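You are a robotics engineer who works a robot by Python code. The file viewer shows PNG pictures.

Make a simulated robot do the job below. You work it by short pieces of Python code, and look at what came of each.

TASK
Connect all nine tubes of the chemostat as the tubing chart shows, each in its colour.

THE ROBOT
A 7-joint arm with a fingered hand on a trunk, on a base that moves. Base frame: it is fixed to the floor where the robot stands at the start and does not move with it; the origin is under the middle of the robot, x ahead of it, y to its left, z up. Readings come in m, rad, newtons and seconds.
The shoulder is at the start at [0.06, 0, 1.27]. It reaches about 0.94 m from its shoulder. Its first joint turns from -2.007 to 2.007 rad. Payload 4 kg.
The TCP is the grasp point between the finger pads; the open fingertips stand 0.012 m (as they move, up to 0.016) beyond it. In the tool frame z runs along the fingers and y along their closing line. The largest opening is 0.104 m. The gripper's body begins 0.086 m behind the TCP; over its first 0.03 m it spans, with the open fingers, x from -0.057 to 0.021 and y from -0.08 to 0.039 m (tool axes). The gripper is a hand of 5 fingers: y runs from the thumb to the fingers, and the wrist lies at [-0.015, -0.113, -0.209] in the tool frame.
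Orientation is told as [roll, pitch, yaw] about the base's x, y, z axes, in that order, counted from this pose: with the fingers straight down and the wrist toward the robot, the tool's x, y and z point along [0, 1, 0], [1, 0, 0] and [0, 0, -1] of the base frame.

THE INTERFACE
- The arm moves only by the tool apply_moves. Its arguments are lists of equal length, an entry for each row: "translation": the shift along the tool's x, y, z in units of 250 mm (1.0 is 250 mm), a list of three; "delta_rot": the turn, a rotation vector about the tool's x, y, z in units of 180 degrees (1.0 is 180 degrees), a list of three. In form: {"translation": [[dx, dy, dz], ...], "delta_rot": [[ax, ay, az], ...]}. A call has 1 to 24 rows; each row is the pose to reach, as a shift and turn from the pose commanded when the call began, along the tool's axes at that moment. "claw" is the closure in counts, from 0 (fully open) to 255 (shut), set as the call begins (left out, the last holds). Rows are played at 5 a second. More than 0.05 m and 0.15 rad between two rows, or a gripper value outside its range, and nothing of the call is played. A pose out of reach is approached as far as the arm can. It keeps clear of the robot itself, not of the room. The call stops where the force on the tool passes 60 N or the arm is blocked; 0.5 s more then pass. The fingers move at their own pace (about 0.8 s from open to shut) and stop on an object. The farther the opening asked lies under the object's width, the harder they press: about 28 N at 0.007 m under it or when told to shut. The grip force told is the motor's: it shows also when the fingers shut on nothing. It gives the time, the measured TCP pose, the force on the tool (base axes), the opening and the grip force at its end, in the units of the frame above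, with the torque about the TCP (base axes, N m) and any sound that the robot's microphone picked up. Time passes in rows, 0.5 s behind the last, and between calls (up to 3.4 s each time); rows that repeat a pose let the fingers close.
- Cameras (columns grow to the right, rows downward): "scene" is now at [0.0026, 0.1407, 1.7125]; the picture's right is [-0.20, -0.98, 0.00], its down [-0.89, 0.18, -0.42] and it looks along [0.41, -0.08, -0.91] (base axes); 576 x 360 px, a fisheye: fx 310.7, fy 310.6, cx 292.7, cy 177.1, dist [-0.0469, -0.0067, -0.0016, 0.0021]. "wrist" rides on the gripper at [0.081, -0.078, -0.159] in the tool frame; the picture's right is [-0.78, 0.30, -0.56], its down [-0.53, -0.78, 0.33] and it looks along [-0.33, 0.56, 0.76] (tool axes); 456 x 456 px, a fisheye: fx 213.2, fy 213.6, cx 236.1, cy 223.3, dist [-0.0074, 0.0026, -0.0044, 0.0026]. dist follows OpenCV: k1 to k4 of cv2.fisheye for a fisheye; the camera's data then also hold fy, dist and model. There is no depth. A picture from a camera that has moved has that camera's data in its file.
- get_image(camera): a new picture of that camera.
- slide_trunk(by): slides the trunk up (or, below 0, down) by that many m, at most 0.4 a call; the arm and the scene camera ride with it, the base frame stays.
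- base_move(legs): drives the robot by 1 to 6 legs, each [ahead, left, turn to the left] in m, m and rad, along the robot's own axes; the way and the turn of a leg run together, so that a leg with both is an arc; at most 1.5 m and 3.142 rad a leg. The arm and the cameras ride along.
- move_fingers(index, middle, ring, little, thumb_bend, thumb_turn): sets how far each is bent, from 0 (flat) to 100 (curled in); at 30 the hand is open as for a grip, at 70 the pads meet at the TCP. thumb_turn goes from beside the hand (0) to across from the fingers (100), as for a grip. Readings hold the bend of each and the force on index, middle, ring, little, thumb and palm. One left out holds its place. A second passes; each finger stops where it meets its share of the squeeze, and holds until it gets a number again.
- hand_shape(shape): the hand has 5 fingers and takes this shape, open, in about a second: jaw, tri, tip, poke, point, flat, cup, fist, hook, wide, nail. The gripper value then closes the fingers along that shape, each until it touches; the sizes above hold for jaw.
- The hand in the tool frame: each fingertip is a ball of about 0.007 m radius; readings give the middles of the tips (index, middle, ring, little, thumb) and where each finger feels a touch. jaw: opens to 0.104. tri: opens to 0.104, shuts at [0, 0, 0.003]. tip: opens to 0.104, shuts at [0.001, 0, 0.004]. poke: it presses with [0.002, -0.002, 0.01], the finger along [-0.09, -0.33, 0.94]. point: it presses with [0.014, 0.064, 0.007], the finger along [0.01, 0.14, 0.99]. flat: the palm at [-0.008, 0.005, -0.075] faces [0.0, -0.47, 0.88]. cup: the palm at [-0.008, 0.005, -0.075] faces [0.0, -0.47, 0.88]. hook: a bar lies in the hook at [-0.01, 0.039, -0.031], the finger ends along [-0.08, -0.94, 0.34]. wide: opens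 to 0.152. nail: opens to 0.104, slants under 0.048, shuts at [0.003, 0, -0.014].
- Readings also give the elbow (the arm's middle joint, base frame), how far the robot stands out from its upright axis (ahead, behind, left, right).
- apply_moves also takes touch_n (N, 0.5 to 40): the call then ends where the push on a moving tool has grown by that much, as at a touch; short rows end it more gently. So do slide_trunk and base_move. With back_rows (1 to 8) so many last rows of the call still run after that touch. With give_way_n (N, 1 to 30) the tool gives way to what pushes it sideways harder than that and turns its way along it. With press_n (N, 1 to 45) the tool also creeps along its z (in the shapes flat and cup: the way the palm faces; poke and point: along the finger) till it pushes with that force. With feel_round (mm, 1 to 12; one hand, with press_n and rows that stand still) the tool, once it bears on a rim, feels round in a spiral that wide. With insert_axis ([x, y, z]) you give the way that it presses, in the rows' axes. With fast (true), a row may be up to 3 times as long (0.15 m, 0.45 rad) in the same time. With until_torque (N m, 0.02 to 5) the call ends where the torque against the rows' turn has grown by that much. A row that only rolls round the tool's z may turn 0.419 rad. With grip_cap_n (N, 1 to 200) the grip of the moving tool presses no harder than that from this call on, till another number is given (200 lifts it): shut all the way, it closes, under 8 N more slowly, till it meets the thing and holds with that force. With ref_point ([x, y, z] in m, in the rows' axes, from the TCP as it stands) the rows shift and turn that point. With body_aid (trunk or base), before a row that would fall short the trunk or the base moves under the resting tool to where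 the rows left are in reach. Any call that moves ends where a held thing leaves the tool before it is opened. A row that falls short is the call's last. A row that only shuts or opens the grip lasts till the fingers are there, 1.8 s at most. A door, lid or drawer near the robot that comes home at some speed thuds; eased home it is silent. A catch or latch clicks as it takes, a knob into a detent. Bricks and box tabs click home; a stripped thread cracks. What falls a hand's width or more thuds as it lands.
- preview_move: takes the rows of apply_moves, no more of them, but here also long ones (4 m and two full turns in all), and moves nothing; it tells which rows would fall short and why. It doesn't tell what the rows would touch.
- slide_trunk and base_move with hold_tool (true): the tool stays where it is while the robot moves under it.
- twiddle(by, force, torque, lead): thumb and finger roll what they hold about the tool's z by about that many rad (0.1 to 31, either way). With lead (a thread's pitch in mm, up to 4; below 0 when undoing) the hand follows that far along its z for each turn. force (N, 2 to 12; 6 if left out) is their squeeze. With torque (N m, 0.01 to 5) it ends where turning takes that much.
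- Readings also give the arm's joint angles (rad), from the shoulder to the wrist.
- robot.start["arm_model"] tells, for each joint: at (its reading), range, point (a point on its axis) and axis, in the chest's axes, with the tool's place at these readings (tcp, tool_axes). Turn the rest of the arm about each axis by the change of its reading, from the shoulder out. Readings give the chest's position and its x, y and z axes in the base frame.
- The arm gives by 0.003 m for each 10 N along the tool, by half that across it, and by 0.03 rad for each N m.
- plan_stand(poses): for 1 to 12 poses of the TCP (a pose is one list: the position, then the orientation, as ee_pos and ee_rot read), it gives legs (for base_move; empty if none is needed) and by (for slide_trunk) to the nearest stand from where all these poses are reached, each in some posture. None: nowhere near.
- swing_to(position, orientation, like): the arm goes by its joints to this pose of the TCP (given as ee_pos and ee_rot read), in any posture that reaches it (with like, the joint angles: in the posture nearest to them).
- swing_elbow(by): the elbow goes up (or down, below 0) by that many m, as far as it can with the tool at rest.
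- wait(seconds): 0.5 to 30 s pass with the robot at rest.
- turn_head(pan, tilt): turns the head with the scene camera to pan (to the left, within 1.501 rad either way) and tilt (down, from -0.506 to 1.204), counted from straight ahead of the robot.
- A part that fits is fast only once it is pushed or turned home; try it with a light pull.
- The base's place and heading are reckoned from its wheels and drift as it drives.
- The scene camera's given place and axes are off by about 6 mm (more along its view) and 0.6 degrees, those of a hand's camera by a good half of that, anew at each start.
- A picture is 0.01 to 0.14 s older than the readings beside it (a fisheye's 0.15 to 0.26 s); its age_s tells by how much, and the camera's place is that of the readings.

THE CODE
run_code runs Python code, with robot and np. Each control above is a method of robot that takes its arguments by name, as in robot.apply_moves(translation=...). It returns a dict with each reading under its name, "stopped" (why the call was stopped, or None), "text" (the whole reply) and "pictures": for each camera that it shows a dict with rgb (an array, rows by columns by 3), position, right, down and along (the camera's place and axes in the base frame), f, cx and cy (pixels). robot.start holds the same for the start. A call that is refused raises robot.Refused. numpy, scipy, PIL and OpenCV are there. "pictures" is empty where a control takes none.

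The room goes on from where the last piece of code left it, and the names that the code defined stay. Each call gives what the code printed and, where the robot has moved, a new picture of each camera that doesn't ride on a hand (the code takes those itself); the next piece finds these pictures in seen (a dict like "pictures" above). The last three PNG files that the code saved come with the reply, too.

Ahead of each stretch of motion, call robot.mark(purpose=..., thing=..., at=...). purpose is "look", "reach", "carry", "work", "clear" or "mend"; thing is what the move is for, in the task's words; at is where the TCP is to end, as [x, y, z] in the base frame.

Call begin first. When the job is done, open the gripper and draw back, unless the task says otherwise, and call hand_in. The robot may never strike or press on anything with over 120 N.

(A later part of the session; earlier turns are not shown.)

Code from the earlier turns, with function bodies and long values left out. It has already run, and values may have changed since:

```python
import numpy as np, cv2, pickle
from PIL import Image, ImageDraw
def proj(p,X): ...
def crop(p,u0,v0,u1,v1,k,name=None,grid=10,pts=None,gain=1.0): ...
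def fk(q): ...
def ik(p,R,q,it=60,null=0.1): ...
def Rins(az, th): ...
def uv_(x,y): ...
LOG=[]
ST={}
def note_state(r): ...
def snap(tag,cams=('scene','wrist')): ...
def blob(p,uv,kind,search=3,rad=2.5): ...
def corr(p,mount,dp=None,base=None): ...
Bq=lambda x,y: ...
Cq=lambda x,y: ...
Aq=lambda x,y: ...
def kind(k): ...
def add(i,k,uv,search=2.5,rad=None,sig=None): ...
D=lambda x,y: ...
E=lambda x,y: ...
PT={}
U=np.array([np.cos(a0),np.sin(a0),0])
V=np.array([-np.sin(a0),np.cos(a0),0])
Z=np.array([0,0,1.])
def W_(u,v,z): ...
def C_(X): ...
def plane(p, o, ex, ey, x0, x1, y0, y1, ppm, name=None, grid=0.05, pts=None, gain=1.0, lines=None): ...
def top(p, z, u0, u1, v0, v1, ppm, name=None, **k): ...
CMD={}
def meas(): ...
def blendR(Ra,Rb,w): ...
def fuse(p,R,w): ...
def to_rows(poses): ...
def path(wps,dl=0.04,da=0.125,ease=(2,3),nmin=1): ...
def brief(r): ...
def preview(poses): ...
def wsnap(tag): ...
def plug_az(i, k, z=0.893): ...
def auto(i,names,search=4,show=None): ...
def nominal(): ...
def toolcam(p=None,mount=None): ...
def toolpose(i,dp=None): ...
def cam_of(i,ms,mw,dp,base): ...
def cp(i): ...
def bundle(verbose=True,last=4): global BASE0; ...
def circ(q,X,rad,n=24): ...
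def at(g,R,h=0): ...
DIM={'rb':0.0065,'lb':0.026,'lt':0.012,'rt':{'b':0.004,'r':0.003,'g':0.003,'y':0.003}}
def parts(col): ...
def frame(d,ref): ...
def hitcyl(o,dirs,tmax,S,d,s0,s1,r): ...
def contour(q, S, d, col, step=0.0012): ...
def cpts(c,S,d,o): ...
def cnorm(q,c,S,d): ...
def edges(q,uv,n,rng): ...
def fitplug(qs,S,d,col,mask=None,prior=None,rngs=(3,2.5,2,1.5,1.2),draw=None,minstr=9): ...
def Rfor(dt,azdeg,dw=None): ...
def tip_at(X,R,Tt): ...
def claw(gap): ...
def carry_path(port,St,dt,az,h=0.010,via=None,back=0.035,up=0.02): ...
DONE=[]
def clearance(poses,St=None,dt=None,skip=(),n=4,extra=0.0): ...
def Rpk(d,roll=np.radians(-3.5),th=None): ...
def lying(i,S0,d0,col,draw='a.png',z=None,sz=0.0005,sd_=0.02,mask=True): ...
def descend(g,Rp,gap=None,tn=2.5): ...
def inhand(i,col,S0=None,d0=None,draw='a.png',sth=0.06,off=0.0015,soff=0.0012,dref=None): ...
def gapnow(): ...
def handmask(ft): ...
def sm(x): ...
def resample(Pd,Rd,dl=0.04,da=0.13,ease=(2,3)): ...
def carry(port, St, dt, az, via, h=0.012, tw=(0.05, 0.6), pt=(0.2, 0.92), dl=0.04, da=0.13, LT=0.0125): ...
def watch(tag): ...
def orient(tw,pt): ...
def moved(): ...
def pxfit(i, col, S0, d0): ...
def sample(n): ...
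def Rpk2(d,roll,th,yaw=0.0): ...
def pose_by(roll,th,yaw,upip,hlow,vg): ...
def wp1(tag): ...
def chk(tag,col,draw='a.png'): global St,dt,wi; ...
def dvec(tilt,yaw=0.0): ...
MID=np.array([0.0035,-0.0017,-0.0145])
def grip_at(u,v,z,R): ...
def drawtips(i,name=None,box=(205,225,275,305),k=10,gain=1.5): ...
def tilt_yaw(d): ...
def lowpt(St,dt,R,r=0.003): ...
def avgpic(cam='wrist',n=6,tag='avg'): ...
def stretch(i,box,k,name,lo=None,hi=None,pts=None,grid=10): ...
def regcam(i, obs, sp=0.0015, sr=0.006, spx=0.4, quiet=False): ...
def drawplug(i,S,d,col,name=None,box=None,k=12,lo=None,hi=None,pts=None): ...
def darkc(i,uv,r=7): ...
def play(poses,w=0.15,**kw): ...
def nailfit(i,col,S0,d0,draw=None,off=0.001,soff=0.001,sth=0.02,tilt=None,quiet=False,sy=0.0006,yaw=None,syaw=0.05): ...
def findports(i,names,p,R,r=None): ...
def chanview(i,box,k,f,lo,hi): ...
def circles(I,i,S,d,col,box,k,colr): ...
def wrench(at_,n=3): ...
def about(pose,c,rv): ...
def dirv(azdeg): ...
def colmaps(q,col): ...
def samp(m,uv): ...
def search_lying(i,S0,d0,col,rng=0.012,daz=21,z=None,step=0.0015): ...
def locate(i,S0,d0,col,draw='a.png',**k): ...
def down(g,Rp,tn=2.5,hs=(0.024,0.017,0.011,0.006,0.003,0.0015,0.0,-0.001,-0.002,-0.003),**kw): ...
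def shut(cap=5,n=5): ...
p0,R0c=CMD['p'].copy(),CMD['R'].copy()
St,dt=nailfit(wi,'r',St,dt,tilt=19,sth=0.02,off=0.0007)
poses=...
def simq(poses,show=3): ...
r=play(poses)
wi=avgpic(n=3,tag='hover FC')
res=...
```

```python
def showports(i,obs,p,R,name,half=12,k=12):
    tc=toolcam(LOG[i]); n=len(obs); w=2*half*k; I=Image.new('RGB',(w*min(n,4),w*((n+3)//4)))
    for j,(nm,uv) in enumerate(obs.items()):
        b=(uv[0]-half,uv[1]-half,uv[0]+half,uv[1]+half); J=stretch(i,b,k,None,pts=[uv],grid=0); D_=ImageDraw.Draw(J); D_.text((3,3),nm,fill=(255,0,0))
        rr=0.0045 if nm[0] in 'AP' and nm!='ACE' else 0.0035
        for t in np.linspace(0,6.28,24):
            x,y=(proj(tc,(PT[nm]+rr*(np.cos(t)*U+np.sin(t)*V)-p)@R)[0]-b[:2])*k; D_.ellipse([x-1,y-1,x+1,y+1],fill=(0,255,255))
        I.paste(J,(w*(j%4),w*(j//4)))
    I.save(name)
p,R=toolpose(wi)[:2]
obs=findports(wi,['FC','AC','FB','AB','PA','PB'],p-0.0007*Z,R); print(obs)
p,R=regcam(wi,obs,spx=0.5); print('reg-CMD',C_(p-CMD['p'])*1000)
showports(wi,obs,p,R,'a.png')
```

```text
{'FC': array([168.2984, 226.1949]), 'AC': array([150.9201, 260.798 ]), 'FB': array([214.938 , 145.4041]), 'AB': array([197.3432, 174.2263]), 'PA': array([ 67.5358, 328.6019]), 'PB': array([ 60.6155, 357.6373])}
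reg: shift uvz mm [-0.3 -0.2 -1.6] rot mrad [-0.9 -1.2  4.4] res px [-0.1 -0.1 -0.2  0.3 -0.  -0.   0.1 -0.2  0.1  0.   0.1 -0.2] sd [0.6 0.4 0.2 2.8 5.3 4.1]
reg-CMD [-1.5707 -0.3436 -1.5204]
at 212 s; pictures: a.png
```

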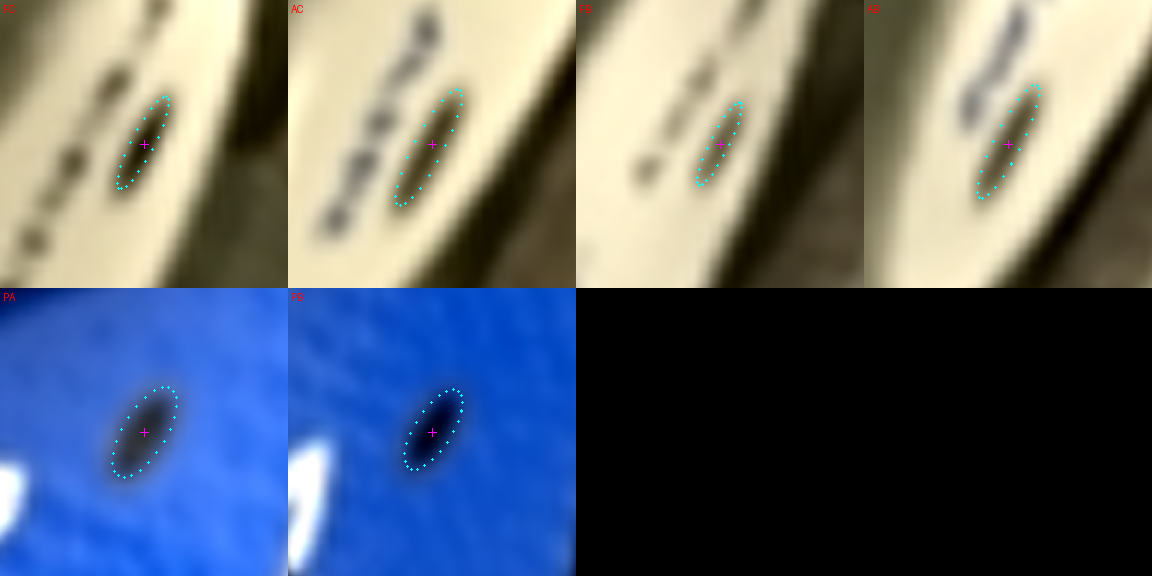

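```python
fuse(p,R,0.85)
St,dt=nailfit(wi,'r',*res[0],tilt=17,sth=0.01,off=0.001,soff=0.0007); Tt=St+0.012*dt
def setdown(port,St,dt,az,press=3.5,dxy=(0,0),n=7,h1=0.002):
    Tt=St+0.012*dt; Ri=Rfor(dt,az); X=PT[port]+dxy[0]*U+dxy[1]*V
    cur=CMD['p']+CMD['R']@Tt-X; h0=cur[2]; R0c=CMD['R'].copy(); poses=[]
    hs=[h for h in (0.046,0.036,0.025,0.015,0.008,0.004) if h<h0-0.004]+[h1,h1]
    for h in hs:
        f=float(np.clip((h0-h)/max(h0-0.008,0.002),0,1)); poses.append(tip_at(X+h*Z+(1-f)*cur*[1,1,0],blendR(R0c,Ri,f),Tt))
    r=play(poses,w=0); zm=meas()[0][2]; zc=CMD['p'][2]
    r=play([tip_at(X+0.0005*Z,Ri,Tt)]*n,press_n=press,insert_axis=((-Z)@CMD['R']).tolist())
    depth=zm-meas()[0][2]-h1
    CMD['p'][2]=zc-h1-depth-0.00055*max(r['mean force'][2],0)
    print('depth by readings %.1f mm'%(depth*1000),r['fingertips'][0],r['fingertips'][4],r.get('heard')); return r
robot.mark(purpose='work',thing='red tube into FEED of C',at=tip_at(PT['FC']-0.012*Z,Rfor(dt,-25),Tt)[0].tolist())
r=setdown('FC',St,dt,-25)
wi=avgpic(n=2,tag='FC set')
drawplug(wi,St,dt,'r','a.png',k=14)
crop(cp(wi),100,130,330,360,4,'w.png',grid=50,gain=1.1)
```

```text
S [ 0.0165 -0.0016 -0.0088] d [0.9559 0.0516 0.2891] tilt 16.8 yaw 3.0 out 13.7 mm off 1.6 y -0.9 gap 24.2 line 3.1 shear 3.6 cost 0.55
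t 214.1 uvz [ 0.8449 -0.4712  1.0309] F(uvz) [ 0.1  0.3 -0.2] w 0.0071 g 13.0 ff [10.6, 0.0, 0.1, 0.1, 10.7, 0.0] q [ 0.85  0.72  0.58  1.97 -0.76 -0.66 -1.36] stop None ['touch: [[0.0041, 0.0052, -0.0138], -, -, -, [0.0036, -0.0084, -0.0149]]']
   err mm [0.6 0.9 0.9] mrad [-3.2  5.2 -2.3]
t 215.9 uvz [ 0.8455 -0.4719  1.029 ] F(uvz) [ 0.1 -0.8  3.8] w 0.0071 g 13.3 ff [10.6, 0.1, 0.1, 0.0, 11.2, 0.1] q [ 0.84  0.72  0.57  1.97 -0.76 -0.66 -1.36] stop None ['mean force: [0.1, -0.14, 3.64]', 'touch: [[0.0037, 0.0051, -0.0138], -, -, -, [0.0036, -0.0087, -0.0153]]']
depth by readings -0.1 mm [0.0045, 0.0107, -0.0137] [0.003, -0.0134, -0.015] None
at 216 s; pictures: scene, a.png, w.png
```

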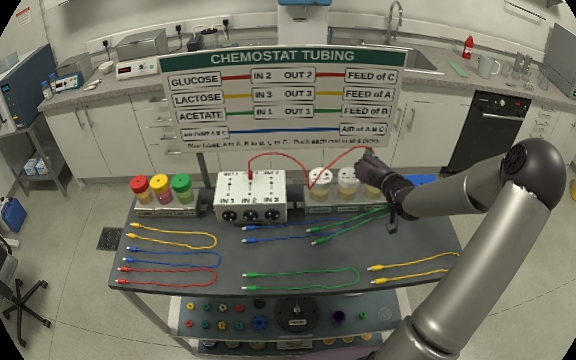

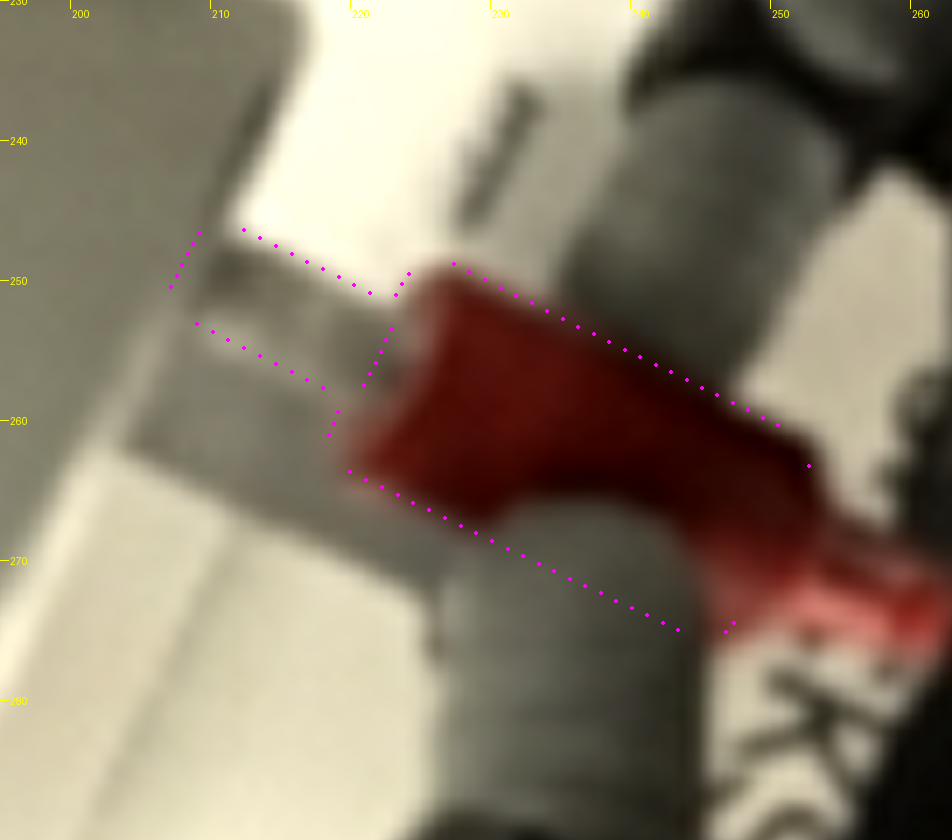

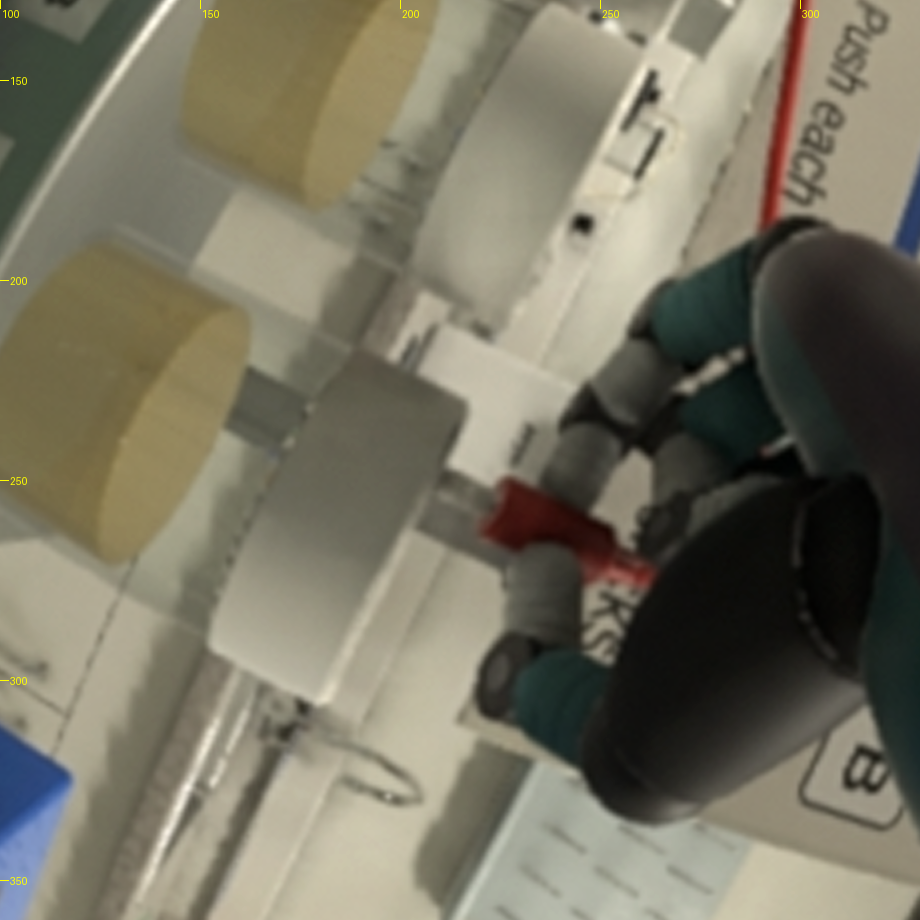

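```python
ps=(CMD['p'].copy(),CMD['R'].copy()); m0=meas()[0]
r=play([ps]*5,press_n=3,feel_round=3,insert_axis=((-Z)@CMD['R']).tolist())
print(r['text']); print('moved',C_(meas()[0]-m0)*1000)
wi=avgpic(n=2,tag='FC feel')
drawplug(wi,St,dt,'r','a.png',k=14)
```

```text
t 232.3 uvz [ 0.85   -0.47    1.0278] F(uvz) [-1.  -1.2  3.9] w 0.0051 g 13.2 ff [11.0, 0.0, 0.0, 0.1, 12.6, 0.0] q [ 0.82  0.73  0.55  1.96 -0.74 -0.69 -1.36] stop None ['mean force: [0.04, 0.06, 1.53]', 'touch: [[0.0033, 0.0053, -0.0133], -, -, -, [0.0056, -0.0083, -0.0144]]', 'the tool went since the first touch: [0.0037, 0.0018, -0.0012]']
time: 232.3
ee_pos: [0.9635, -0.1231, 1.0278]
ee_rot: [-1.278, 0.044, 1.521]
contact_force: [-0.5, -1.5, 3.9]
mean force: [0.04, 0.06, 1.53]
torque: [-0.07, 0.04, 0.05]
width: 0.0051
grasp_force: 13.2
shape: nail
bend: [75.0, 100.0, 100.0, 100.0, 50.0, 100.0]
finger forces: [11.0, 0.0, 0.0, 0.1, 12.6, 0.0]
fingertips: [[0.0045, 0.0077, -0.0141], [-0.0086, -0.0025, -0.0584], [-0.0248, -0.0048, -0.0658], [-0.0365, -0.0055, -0.0708], [0.004, -0.0125, -0.0151]]
touch: [[0.0033, 0.0053, -0.0133], -, -, -, [0.0056, -0.0083, -0.0144]]
joint angles: [0.815, 0.73, 0.548, 1.96, -0.737, -0.686, -1.365]
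elbow: [0.584, -0.3299, 1.3902]
joints allow a turn about the tool's z of: [2.618, -5.76]
the tool went since the first touch: [0.0037, 0.0018, -0.0012]
trunk travel left (down, up): [-0.71, 0.28]
robot x, y, heading: [0.3192, -0.2571, 0.392]
stands out: [0.656, 0.276, 0.276, 0.276]
chest position: [0.3176, -0.2568, 1.1303]
chest axes: [[0.9243, 0.3816, -0.0011], [-0.3816, 0.9243, 0.0003], [0.0011, 0.0001, 1.0]]
head pan, tilt: [-0.052, 0.782]
moved [ 4.5077  1.8683 -1.2   ]
at 232 s; pictures: scene, a.png
```

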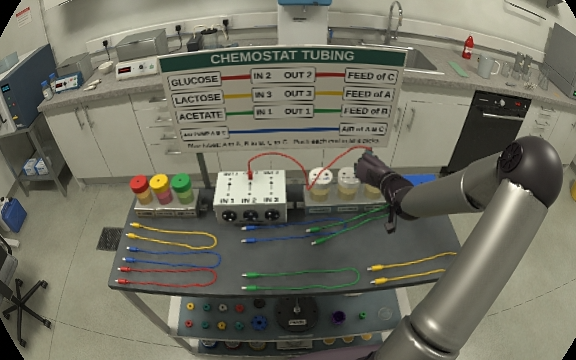

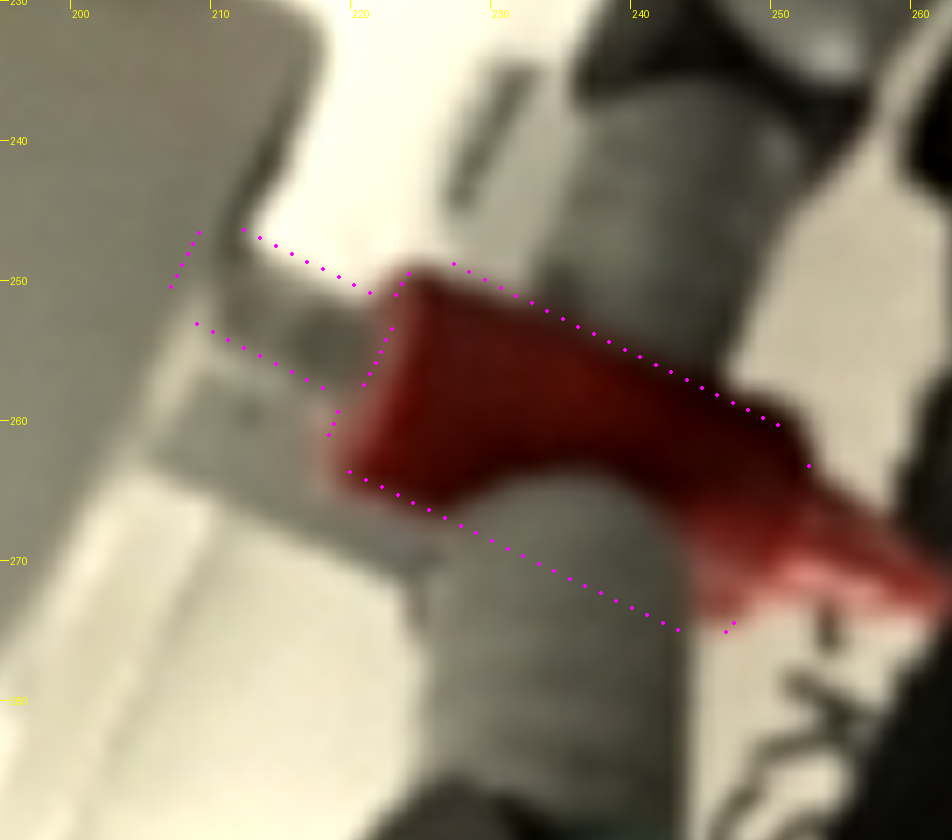

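```python
CMD['p']=ps[0]+np.array([0.0037,0.0018,-0.0012]); CMD['R']=ps[1].copy()
c=PT['FC']-0.002*Z; ps2=(CMD['p'].copy(),CMD['R'].copy()); rv=np.radians(3.5*U-6*V)
poses=[]
for f in (0.2,0.45,0.7,0.9,1,1,1,1):
    pp,RR=about(ps2,c,rv*f); poses.append((pp-0.0012*f*U,RR))
z0=meas()[0][2]
r=play(poses,press_n=6,insert_axis=((-Z)@CMD['R']).tolist())
print('sank',(z0-meas()[0][2]+poses[-1][0][2]-ps2[0][2])*1000,r['fingertips'][0],r['fingertips'][4],r['touch'],r.get('heard'))
CMD['p'][2]=meas()[0][2]-0.0016
F,M=wrench(c,2)
wi=avgpic(n=2,tag='FC press')
drawplug(wi,St,dt,'r','a.png',k=14)
```

```text
t 234.2 uvz [ 0.846  -0.4707  1.0268] F(uvz) [-1.5 -2.1  3.7] w 0.0051 g 13.3 ff [11.0, 0.1, 0.0, 0.0, 12.8, 0.0] q [ 0.84  0.8   0.55  1.98 -0.75 -0.85 -1.4 ] stop None ['mean force: [0.3, -1.6, 3.88]', 'touch: [[0.0042, 0.0055, -0.012], -, -, -, [0.0057, -0.0078, -0.0144]]']
sank 2.427262853281542 [0.0045, 0.0077, -0.0141] [0.004, -0.0125, -0.0151] [[0.0042, 0.0055, -0.012], None, None, None, [0.0057, -0.0078, -0.0144]] None
F uvz [-0.74 -1.58  3.52] M about point uvz [-0.006  0.011  0.006] sd [0.004 0.007 0.007] None
at 235 s; pictures: scene, a.png
```

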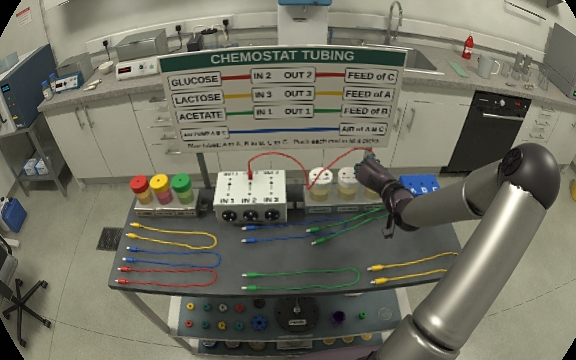

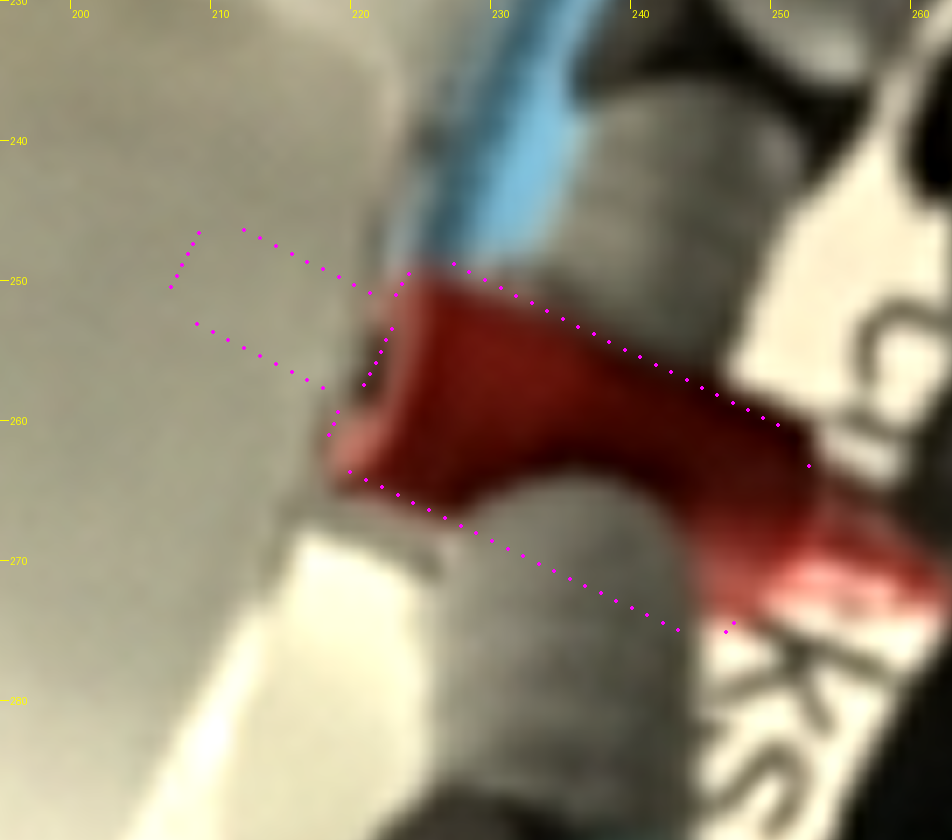

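```python
def home(shift=(0,0),press=20,n=9,cap=28):
    ps=(CMD['p']+shift[0]*U+shift[1]*V,CMD['R'].copy()); z0=meas()[0][2]
    r=play([ps]*n,press_n=press,insert_axis=((-Z)@CMD['R']).tolist(),claw=255,grip_cap_n=cap)
    print('sank %.1f'%((z0-meas()[0][2])*1000),r['fingertips'][0],r['fingertips'][4],'heard',r.get('heard')); return r
r=home((-0.0004,-0.0008))
wi=avgpic(n=1,tag='FC home')
crop(cp(wi),100,130,330,360,4,'w.png',grid=50,gain=1.1)
```

```text
t 237.4 uvz [ 0.8454 -0.4732  1.0149] F(uvz) [-1.9 -3.5 15.8] w 0.0043 g 28.0 ff [23.7, 0.1, 0.0, 0.1, 28.0, 0.0] q [ 0.83  0.83  0.53  1.97 -0.75 -0.88 -1.41] stop None ['mean force: [-0.01, -3.98, 12.65]', 'touch: [[0.0034, 0.0049, -0.0134], -, -, -, [0.0022, -0.0069, -0.0139]]', 'heard: snap']
sank 11.9 [0.0047, 0.008, -0.0137] [0.0016, -0.0115, -0.0157] heard snap
at 237 s; pictures: scene, w.png
```

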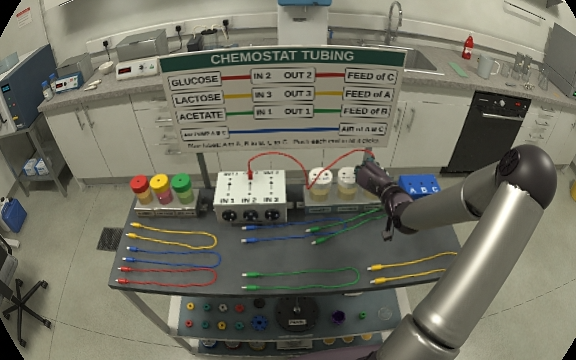

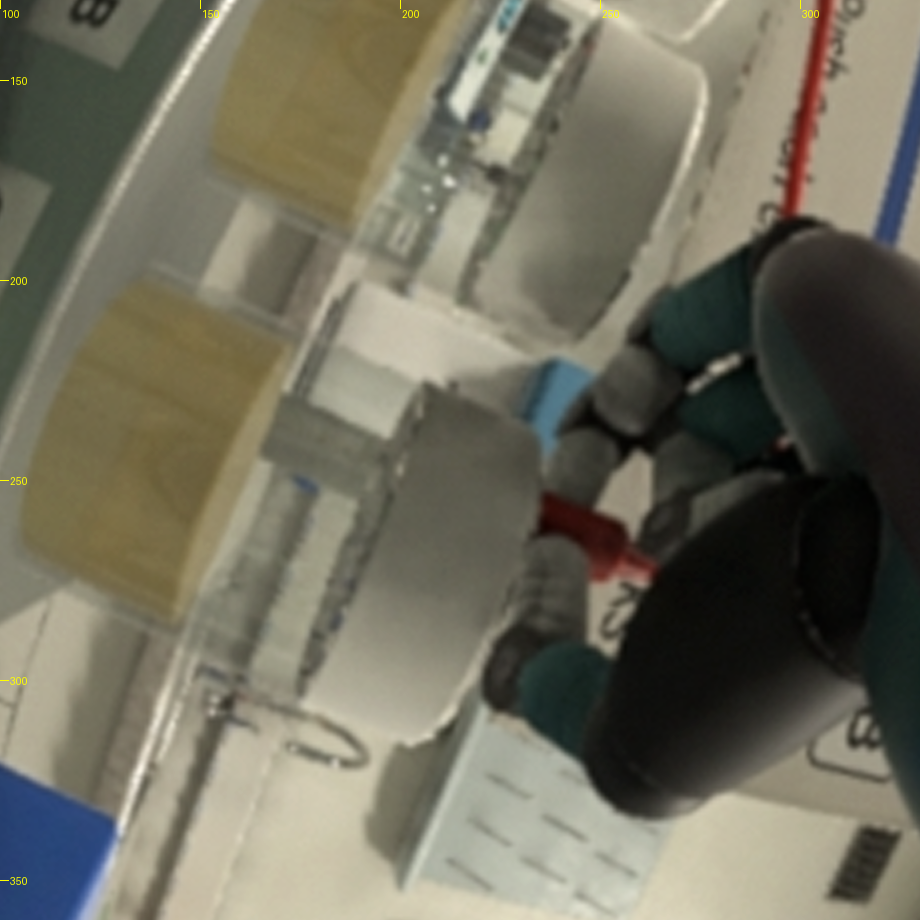

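```python
def pull(F0,target=3.0):
    h=0.00055*(F0+target)+0.0005; ps=(CMD['p'].copy(),CMD['R'].copy()); z0=meas()[0][2]
    r=play([(ps[0]+h*f*Z,ps[1]) for f in (0.3,0.6,0.85,1,1,1)],claw=255,grip_cap_n=13,w=0)
    print('rose %.1f'%((meas()[0][2]-z0)*1000),r.get('heard'),'mean F',r['mean force'])
    CMD['p'][2]=meas()[0][2]-0.0016-0.00055*r['contact_force'][2]; return r
robot.mark(purpose='work',thing='light pull on the red tube at FEED of C',at=(CMD['p']+0.004*Z).tolist())
r=pull(15.8)
wi=avgpic(n=1,tag='FC pulled')
crop(cp(wi),100,130,330,360,4,'w.png',grid=50,gain=1.1)
```

```text
t 239.1 uvz [ 0.846  -0.4731  1.0198] F(uvz) [2.9 1.6 3.3] w 0.0037 g 13.2 ff [20.8, 0.0, 0.0, 0.0, 13.9, 0.1] q [ 0.84  0.81  0.54  1.98 -0.75 -0.87 -1.4 ] stop None ['mean force: [0.71, 0.53, 1.71]', 'touch: [[0.0124, 0.0028, -0.0095], -, -, -, [0.0056, -0.0068, -0.0139]]']
   err mm [ 1.8  1.  -5.9] mrad [10.8 -4.8 -7.1]
rose 4.9 None mean F [0.71, 0.53, 1.71]
at 239 s; pictures: scene, w.png
```

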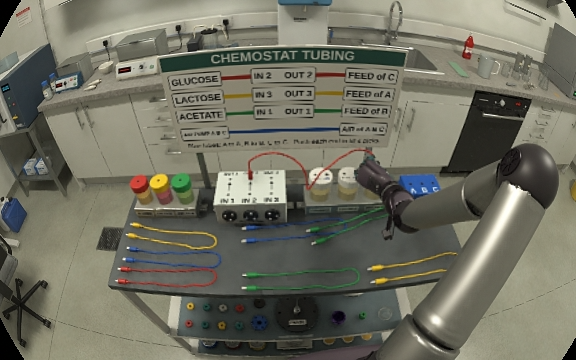

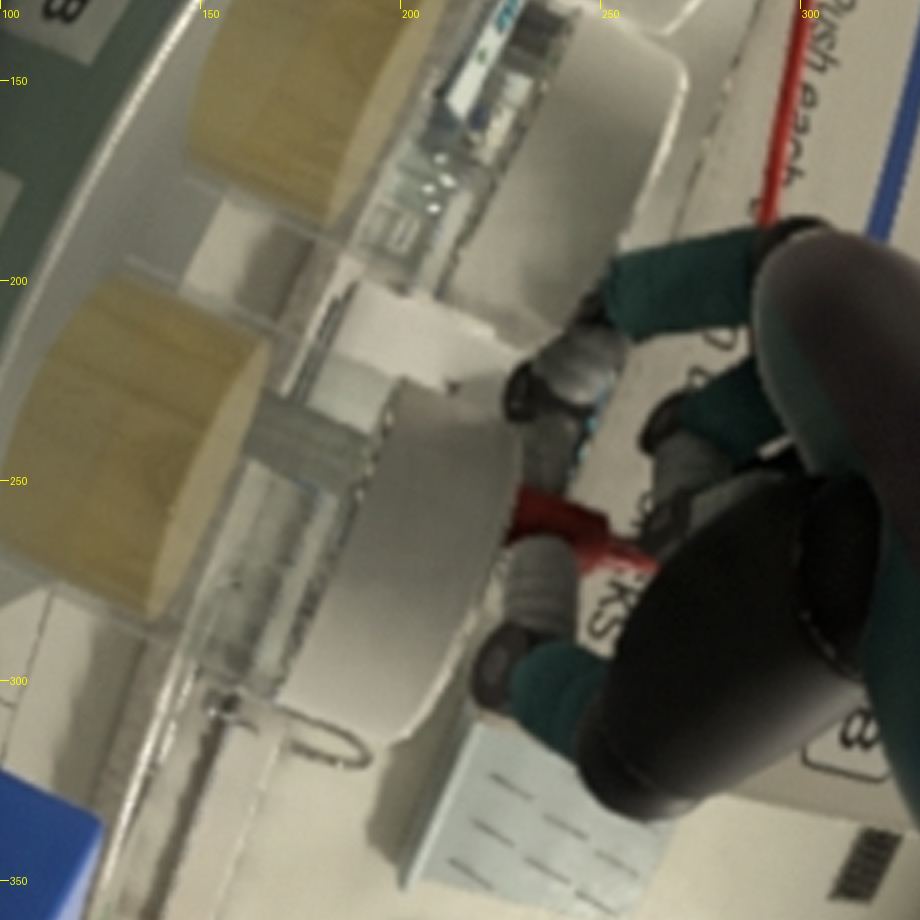

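```python
DONE.append('FC')
p0,R0c=CMD['p'].copy(),CMD['R'].copy(); back=-R0c[:,2]
robot.mark(purpose='clear',thing='red tube at FEED of C',at=(p0+0.12*back+0.04*Z).tolist())
poses=[(p0+0.0005*Z,R0c),(p0+0.0015*Z,R0c),(p0+0.002*Z+0.002*back,R0c)]+[(p0+k*back+h*Z,R0c) for k,h in ((0.01,0.003),(0.025,0.005),(0.05,0.011),(0.08,0.022),(0.105,0.033),(0.12,0.04))]
r=play(poses,claw=claw(0.021),w=0.7)
print(r['fingertips'][0],r['fingertips'][4])
si,wi=wsnap('after FC')
crop(cp(wi),0,0,456,456,2.2,'w.png',grid=50,gain=1.1)
robot.mark(purpose='look',thing='blue tube on the floor',at=CMD['p'].tolist())
r=note_state(robot.turn_head(pan=-0.95,tilt=1.15))
si=avgpic('scene',3,'floor')
crop(cp(si),0,0,576,360,2.2,'s.png',grid=50)
```

```text
t 242.8 uvz [ 0.7379 -0.4243  1.0856] F(uvz) [-0.9 -0.5 -0.9] w 0.021 g 0.0 ff [0.1, 0.1, 0.0, 0.1, 0.0, 0.0] q [ 0.95  0.42  0.63  2.37 -0.65 -0.94 -1.34] stop None []
   err mm [-0.9  1.6  3.2] mrad [-6.8  3.4 -3.8]
[0.0025, 0.0176, -0.0138] [0.0023, -0.0185, -0.0153]
at 244 s; pictures: scene, w.png, s.png
```

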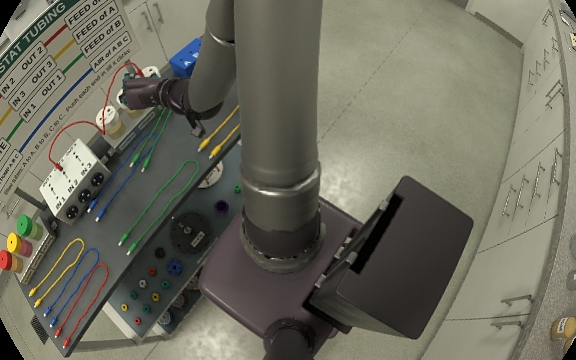

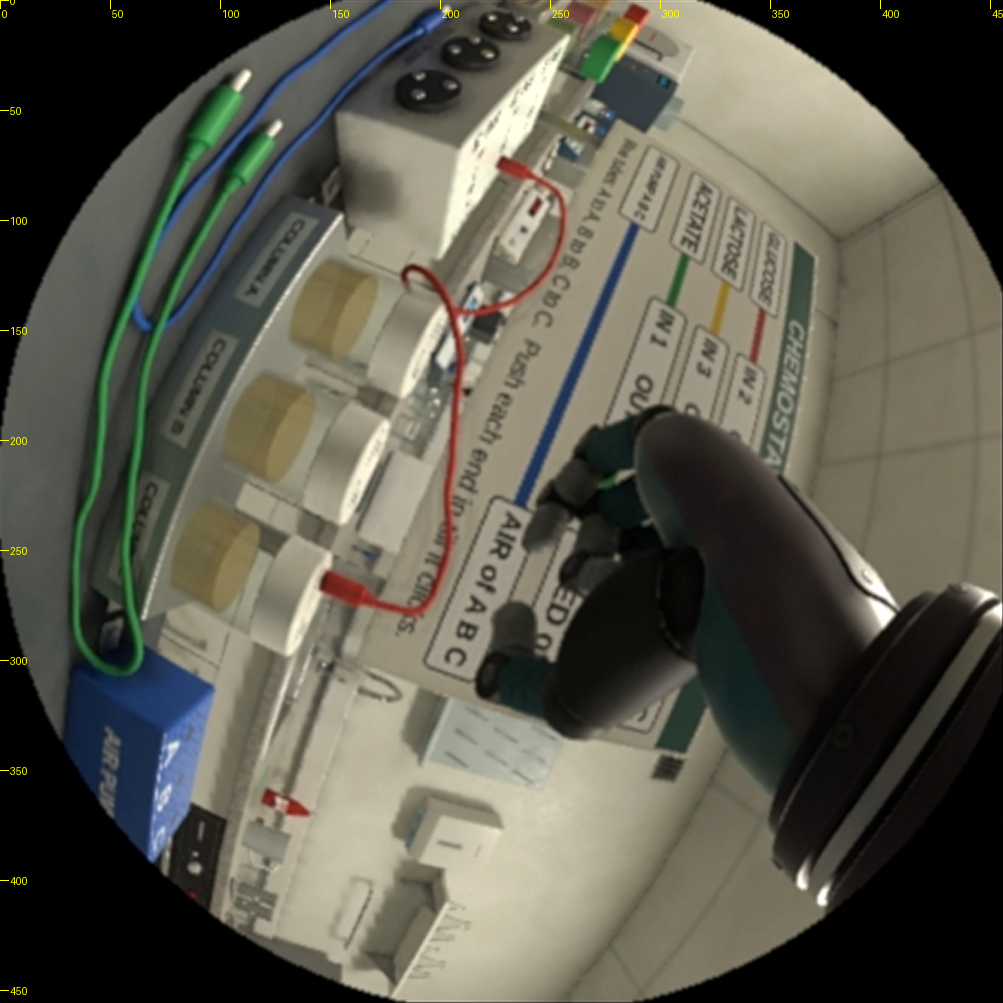

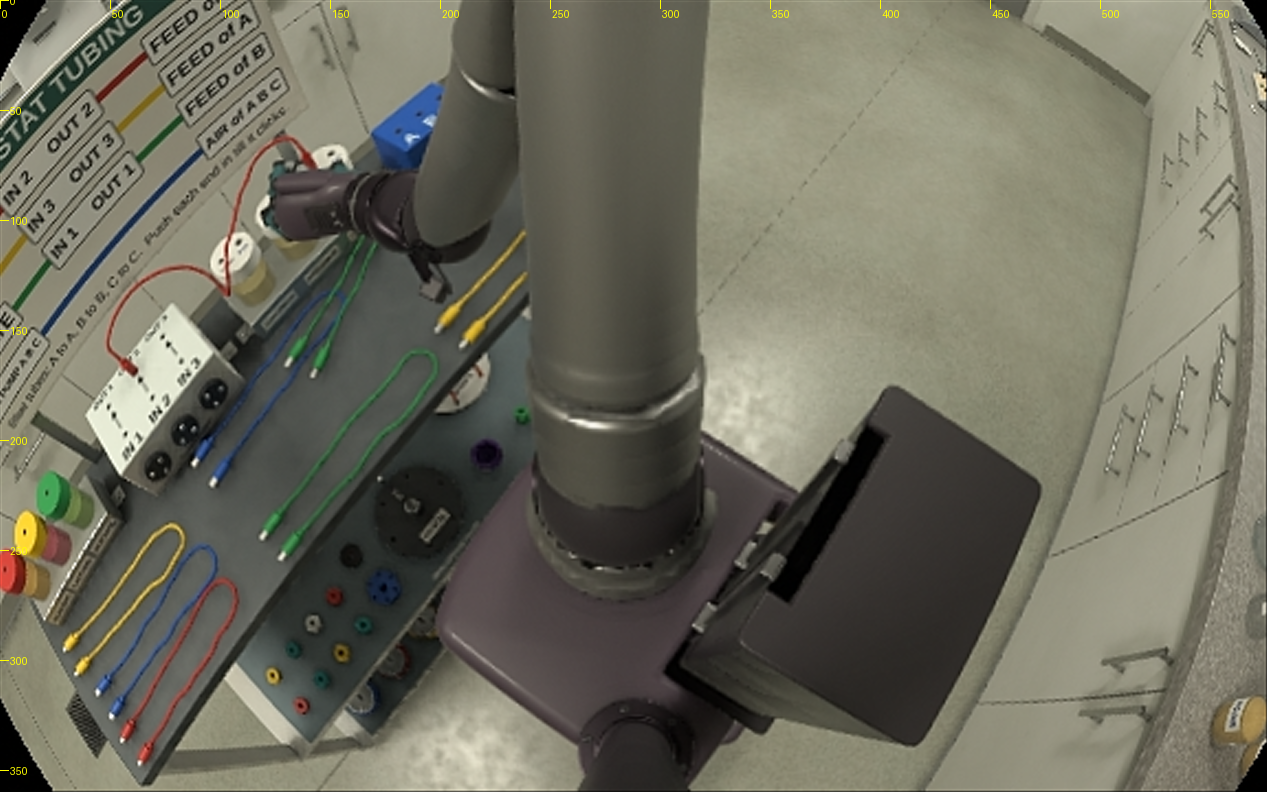

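```python
top(cp(si),0.0,-0.5,1.1,-1.9,-0.1,600,'a.png',grid=0.1,gain=1.1)
sc=[i for i,l in enumerate(LOG) if l['cam']=='scene']
print([(i,LOG[i]['tag'],LOG[i]['st'].get('time')) for i in sc])
ws=[i for i,l in enumerate(LOG) if l['cam']=='wrist']
print([(i,LOG[i]['tag']) for i in ws][:40])
```

```text
[(0, 'head', 1.2), (1, 'stand', 4.0), (3, 'low', 6.1), (5, 'tip', 7.0), (7, 'start', 0.0), (9, 'hover b3a', 14.0), (11, 'down b3a', 17.7), (13, 'closed b3a', 19.5), (15, 'lift b3a', 20.8), (17, 'held b3a', 21.4), (19, 'hover PC', 26.1), (21, 'dropped', 26.1), (23, 'hover g2a', 31.3), (25, 'down g2a', 33.9), (27, 'slid g2a', 35.4), (29, 'closed g2a', 36.9), (31, 'lift g2a', 38.4), (33, 'held g2a', 40.4), (35, 'firm g2a', 41.1), (37, 'firm2 g2a', 43.1), (39, 'hover FB', 46.1), (41, 'after g2a', 46.1), (43, 'after g2a 2', 47.1), (45, 'tri', 51.4), (47, 'hover r2a', 54.9), (49, 'down r2a', 57.7), (51, 'closed r2a', 58.8), (53, 'lift r2a', 60.2), (55, 'held r2a', 61.4), (57, 'after r2a', 61.9), (59, 'parted r2a', 64.8), (61, 'down r2a', 66.7), (63, 'closed r2a', 69.0), (65, 'lift r2a', 70.3), (67, 'held r2a', 72.3), (69, 'mid r2a', 74.5), (71, 'hover OUT2', 78.5), (73, 'nail', 82.1), (75, 'hover r2a nail', 84.5), (77, 'closed r2a nail', 88.4), (79, 'hover r2a tri', 92.4), (81, 'closed r2a tri', 97.7), (83, 'firm r2a tri', 98.6), (85, 'hover OUT2', 101.5), (87, 'hover r2b', 104.6), (100, 'twist', 120.2), (104, 'r2b again', 130.7), (106, 'hover r2a nail', 133.6), (108, 'ctx2', 133.6), (110, 'nail down', 134.8), (112, 'nail down2', 137.1), (114, 'nail shut', 139.6), (119, 's', 150.2), (121, 'c3b', 154.5), (124, 'over OUT2', 159.9), (126, 'OUT2 up', 164.3), (128, 'OUT2 up b', 164.3), (141, 'top', 192.4), (142, 'hover r2b', 198.3), (153, 'after FC', 242.8), (155, 'floor', 244.4)]
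[(2, 'stand'), (4, 'low'), (6, 'tip'), (8, 'start'), (10, 'hover b3a'), (12, 'down b3a'), (14, 'closed b3a'), (16, 'lift b3a'), (18, 'held b3a'), (20, 'hover PC'), (22, 'dropped'), (24, 'hover g2a'), (26, 'down g2a'), (28, 'slid g2a'), (30, 'closed g2a'), (32, 'lift g2a'), (34, 'held g2a'), (36, 'firm g2a'), (38, 'firm2 g2a'), (40, 'hover FB'), (42, 'after g2a'), (44, 'after g2a 2'), (46, 'tri'), (48, 'hover r2a'), (50, 'down r2a'), (52, 'closed r2a'), (54, 'lift r2a'), (56, 'held r2a'), (58, 'after r2a'), (60, 'parted r2a'), (62, 'down r2a'), (64, 'closed r2a'), (66, 'lift r2a'), (68, 'held r2a'), (70, 'mid r2a'), (72, 'hover OUT2'), (74, 'nail'), (76, 'hover r2a nail'), (78, 'closed r2a nail'), (80, 'hover r2a tri')]
at 244 s; pictures: a.png
```

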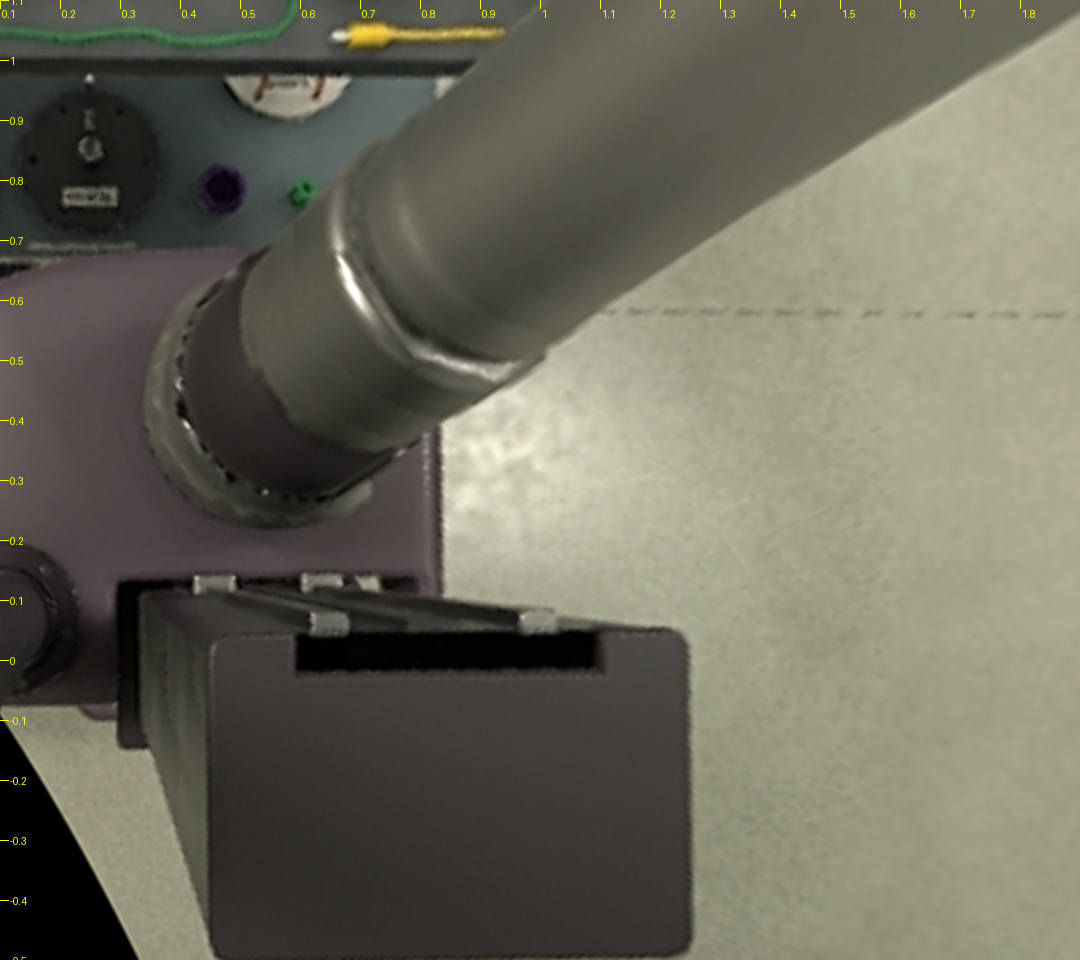

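```python
I=Image.new('RGB',(1500,1000))
for j,i in enumerate((43,47,71,73,87,142)):
    I.paste(top(cp(i),0.004,0.3,0.8,-1.1,-0.6,1000,None,grid=0.1,gain=1.1),(500*(j%3),500*(j//3)))
I.save('a.png')
I=Image.new('RGB',(1500,1000))
for j,i in enumerate((22,24,34,42,44,143)):
    I.paste(top(cp(i),0.004,0.3,0.8,-1.1,-0.6,1000,None,grid=0.1,gain=1.1),(500*(j%3),500*(j//3)))
I.save('b.png')
```

```text
at 244 s; pictures: a.png, b.png
```

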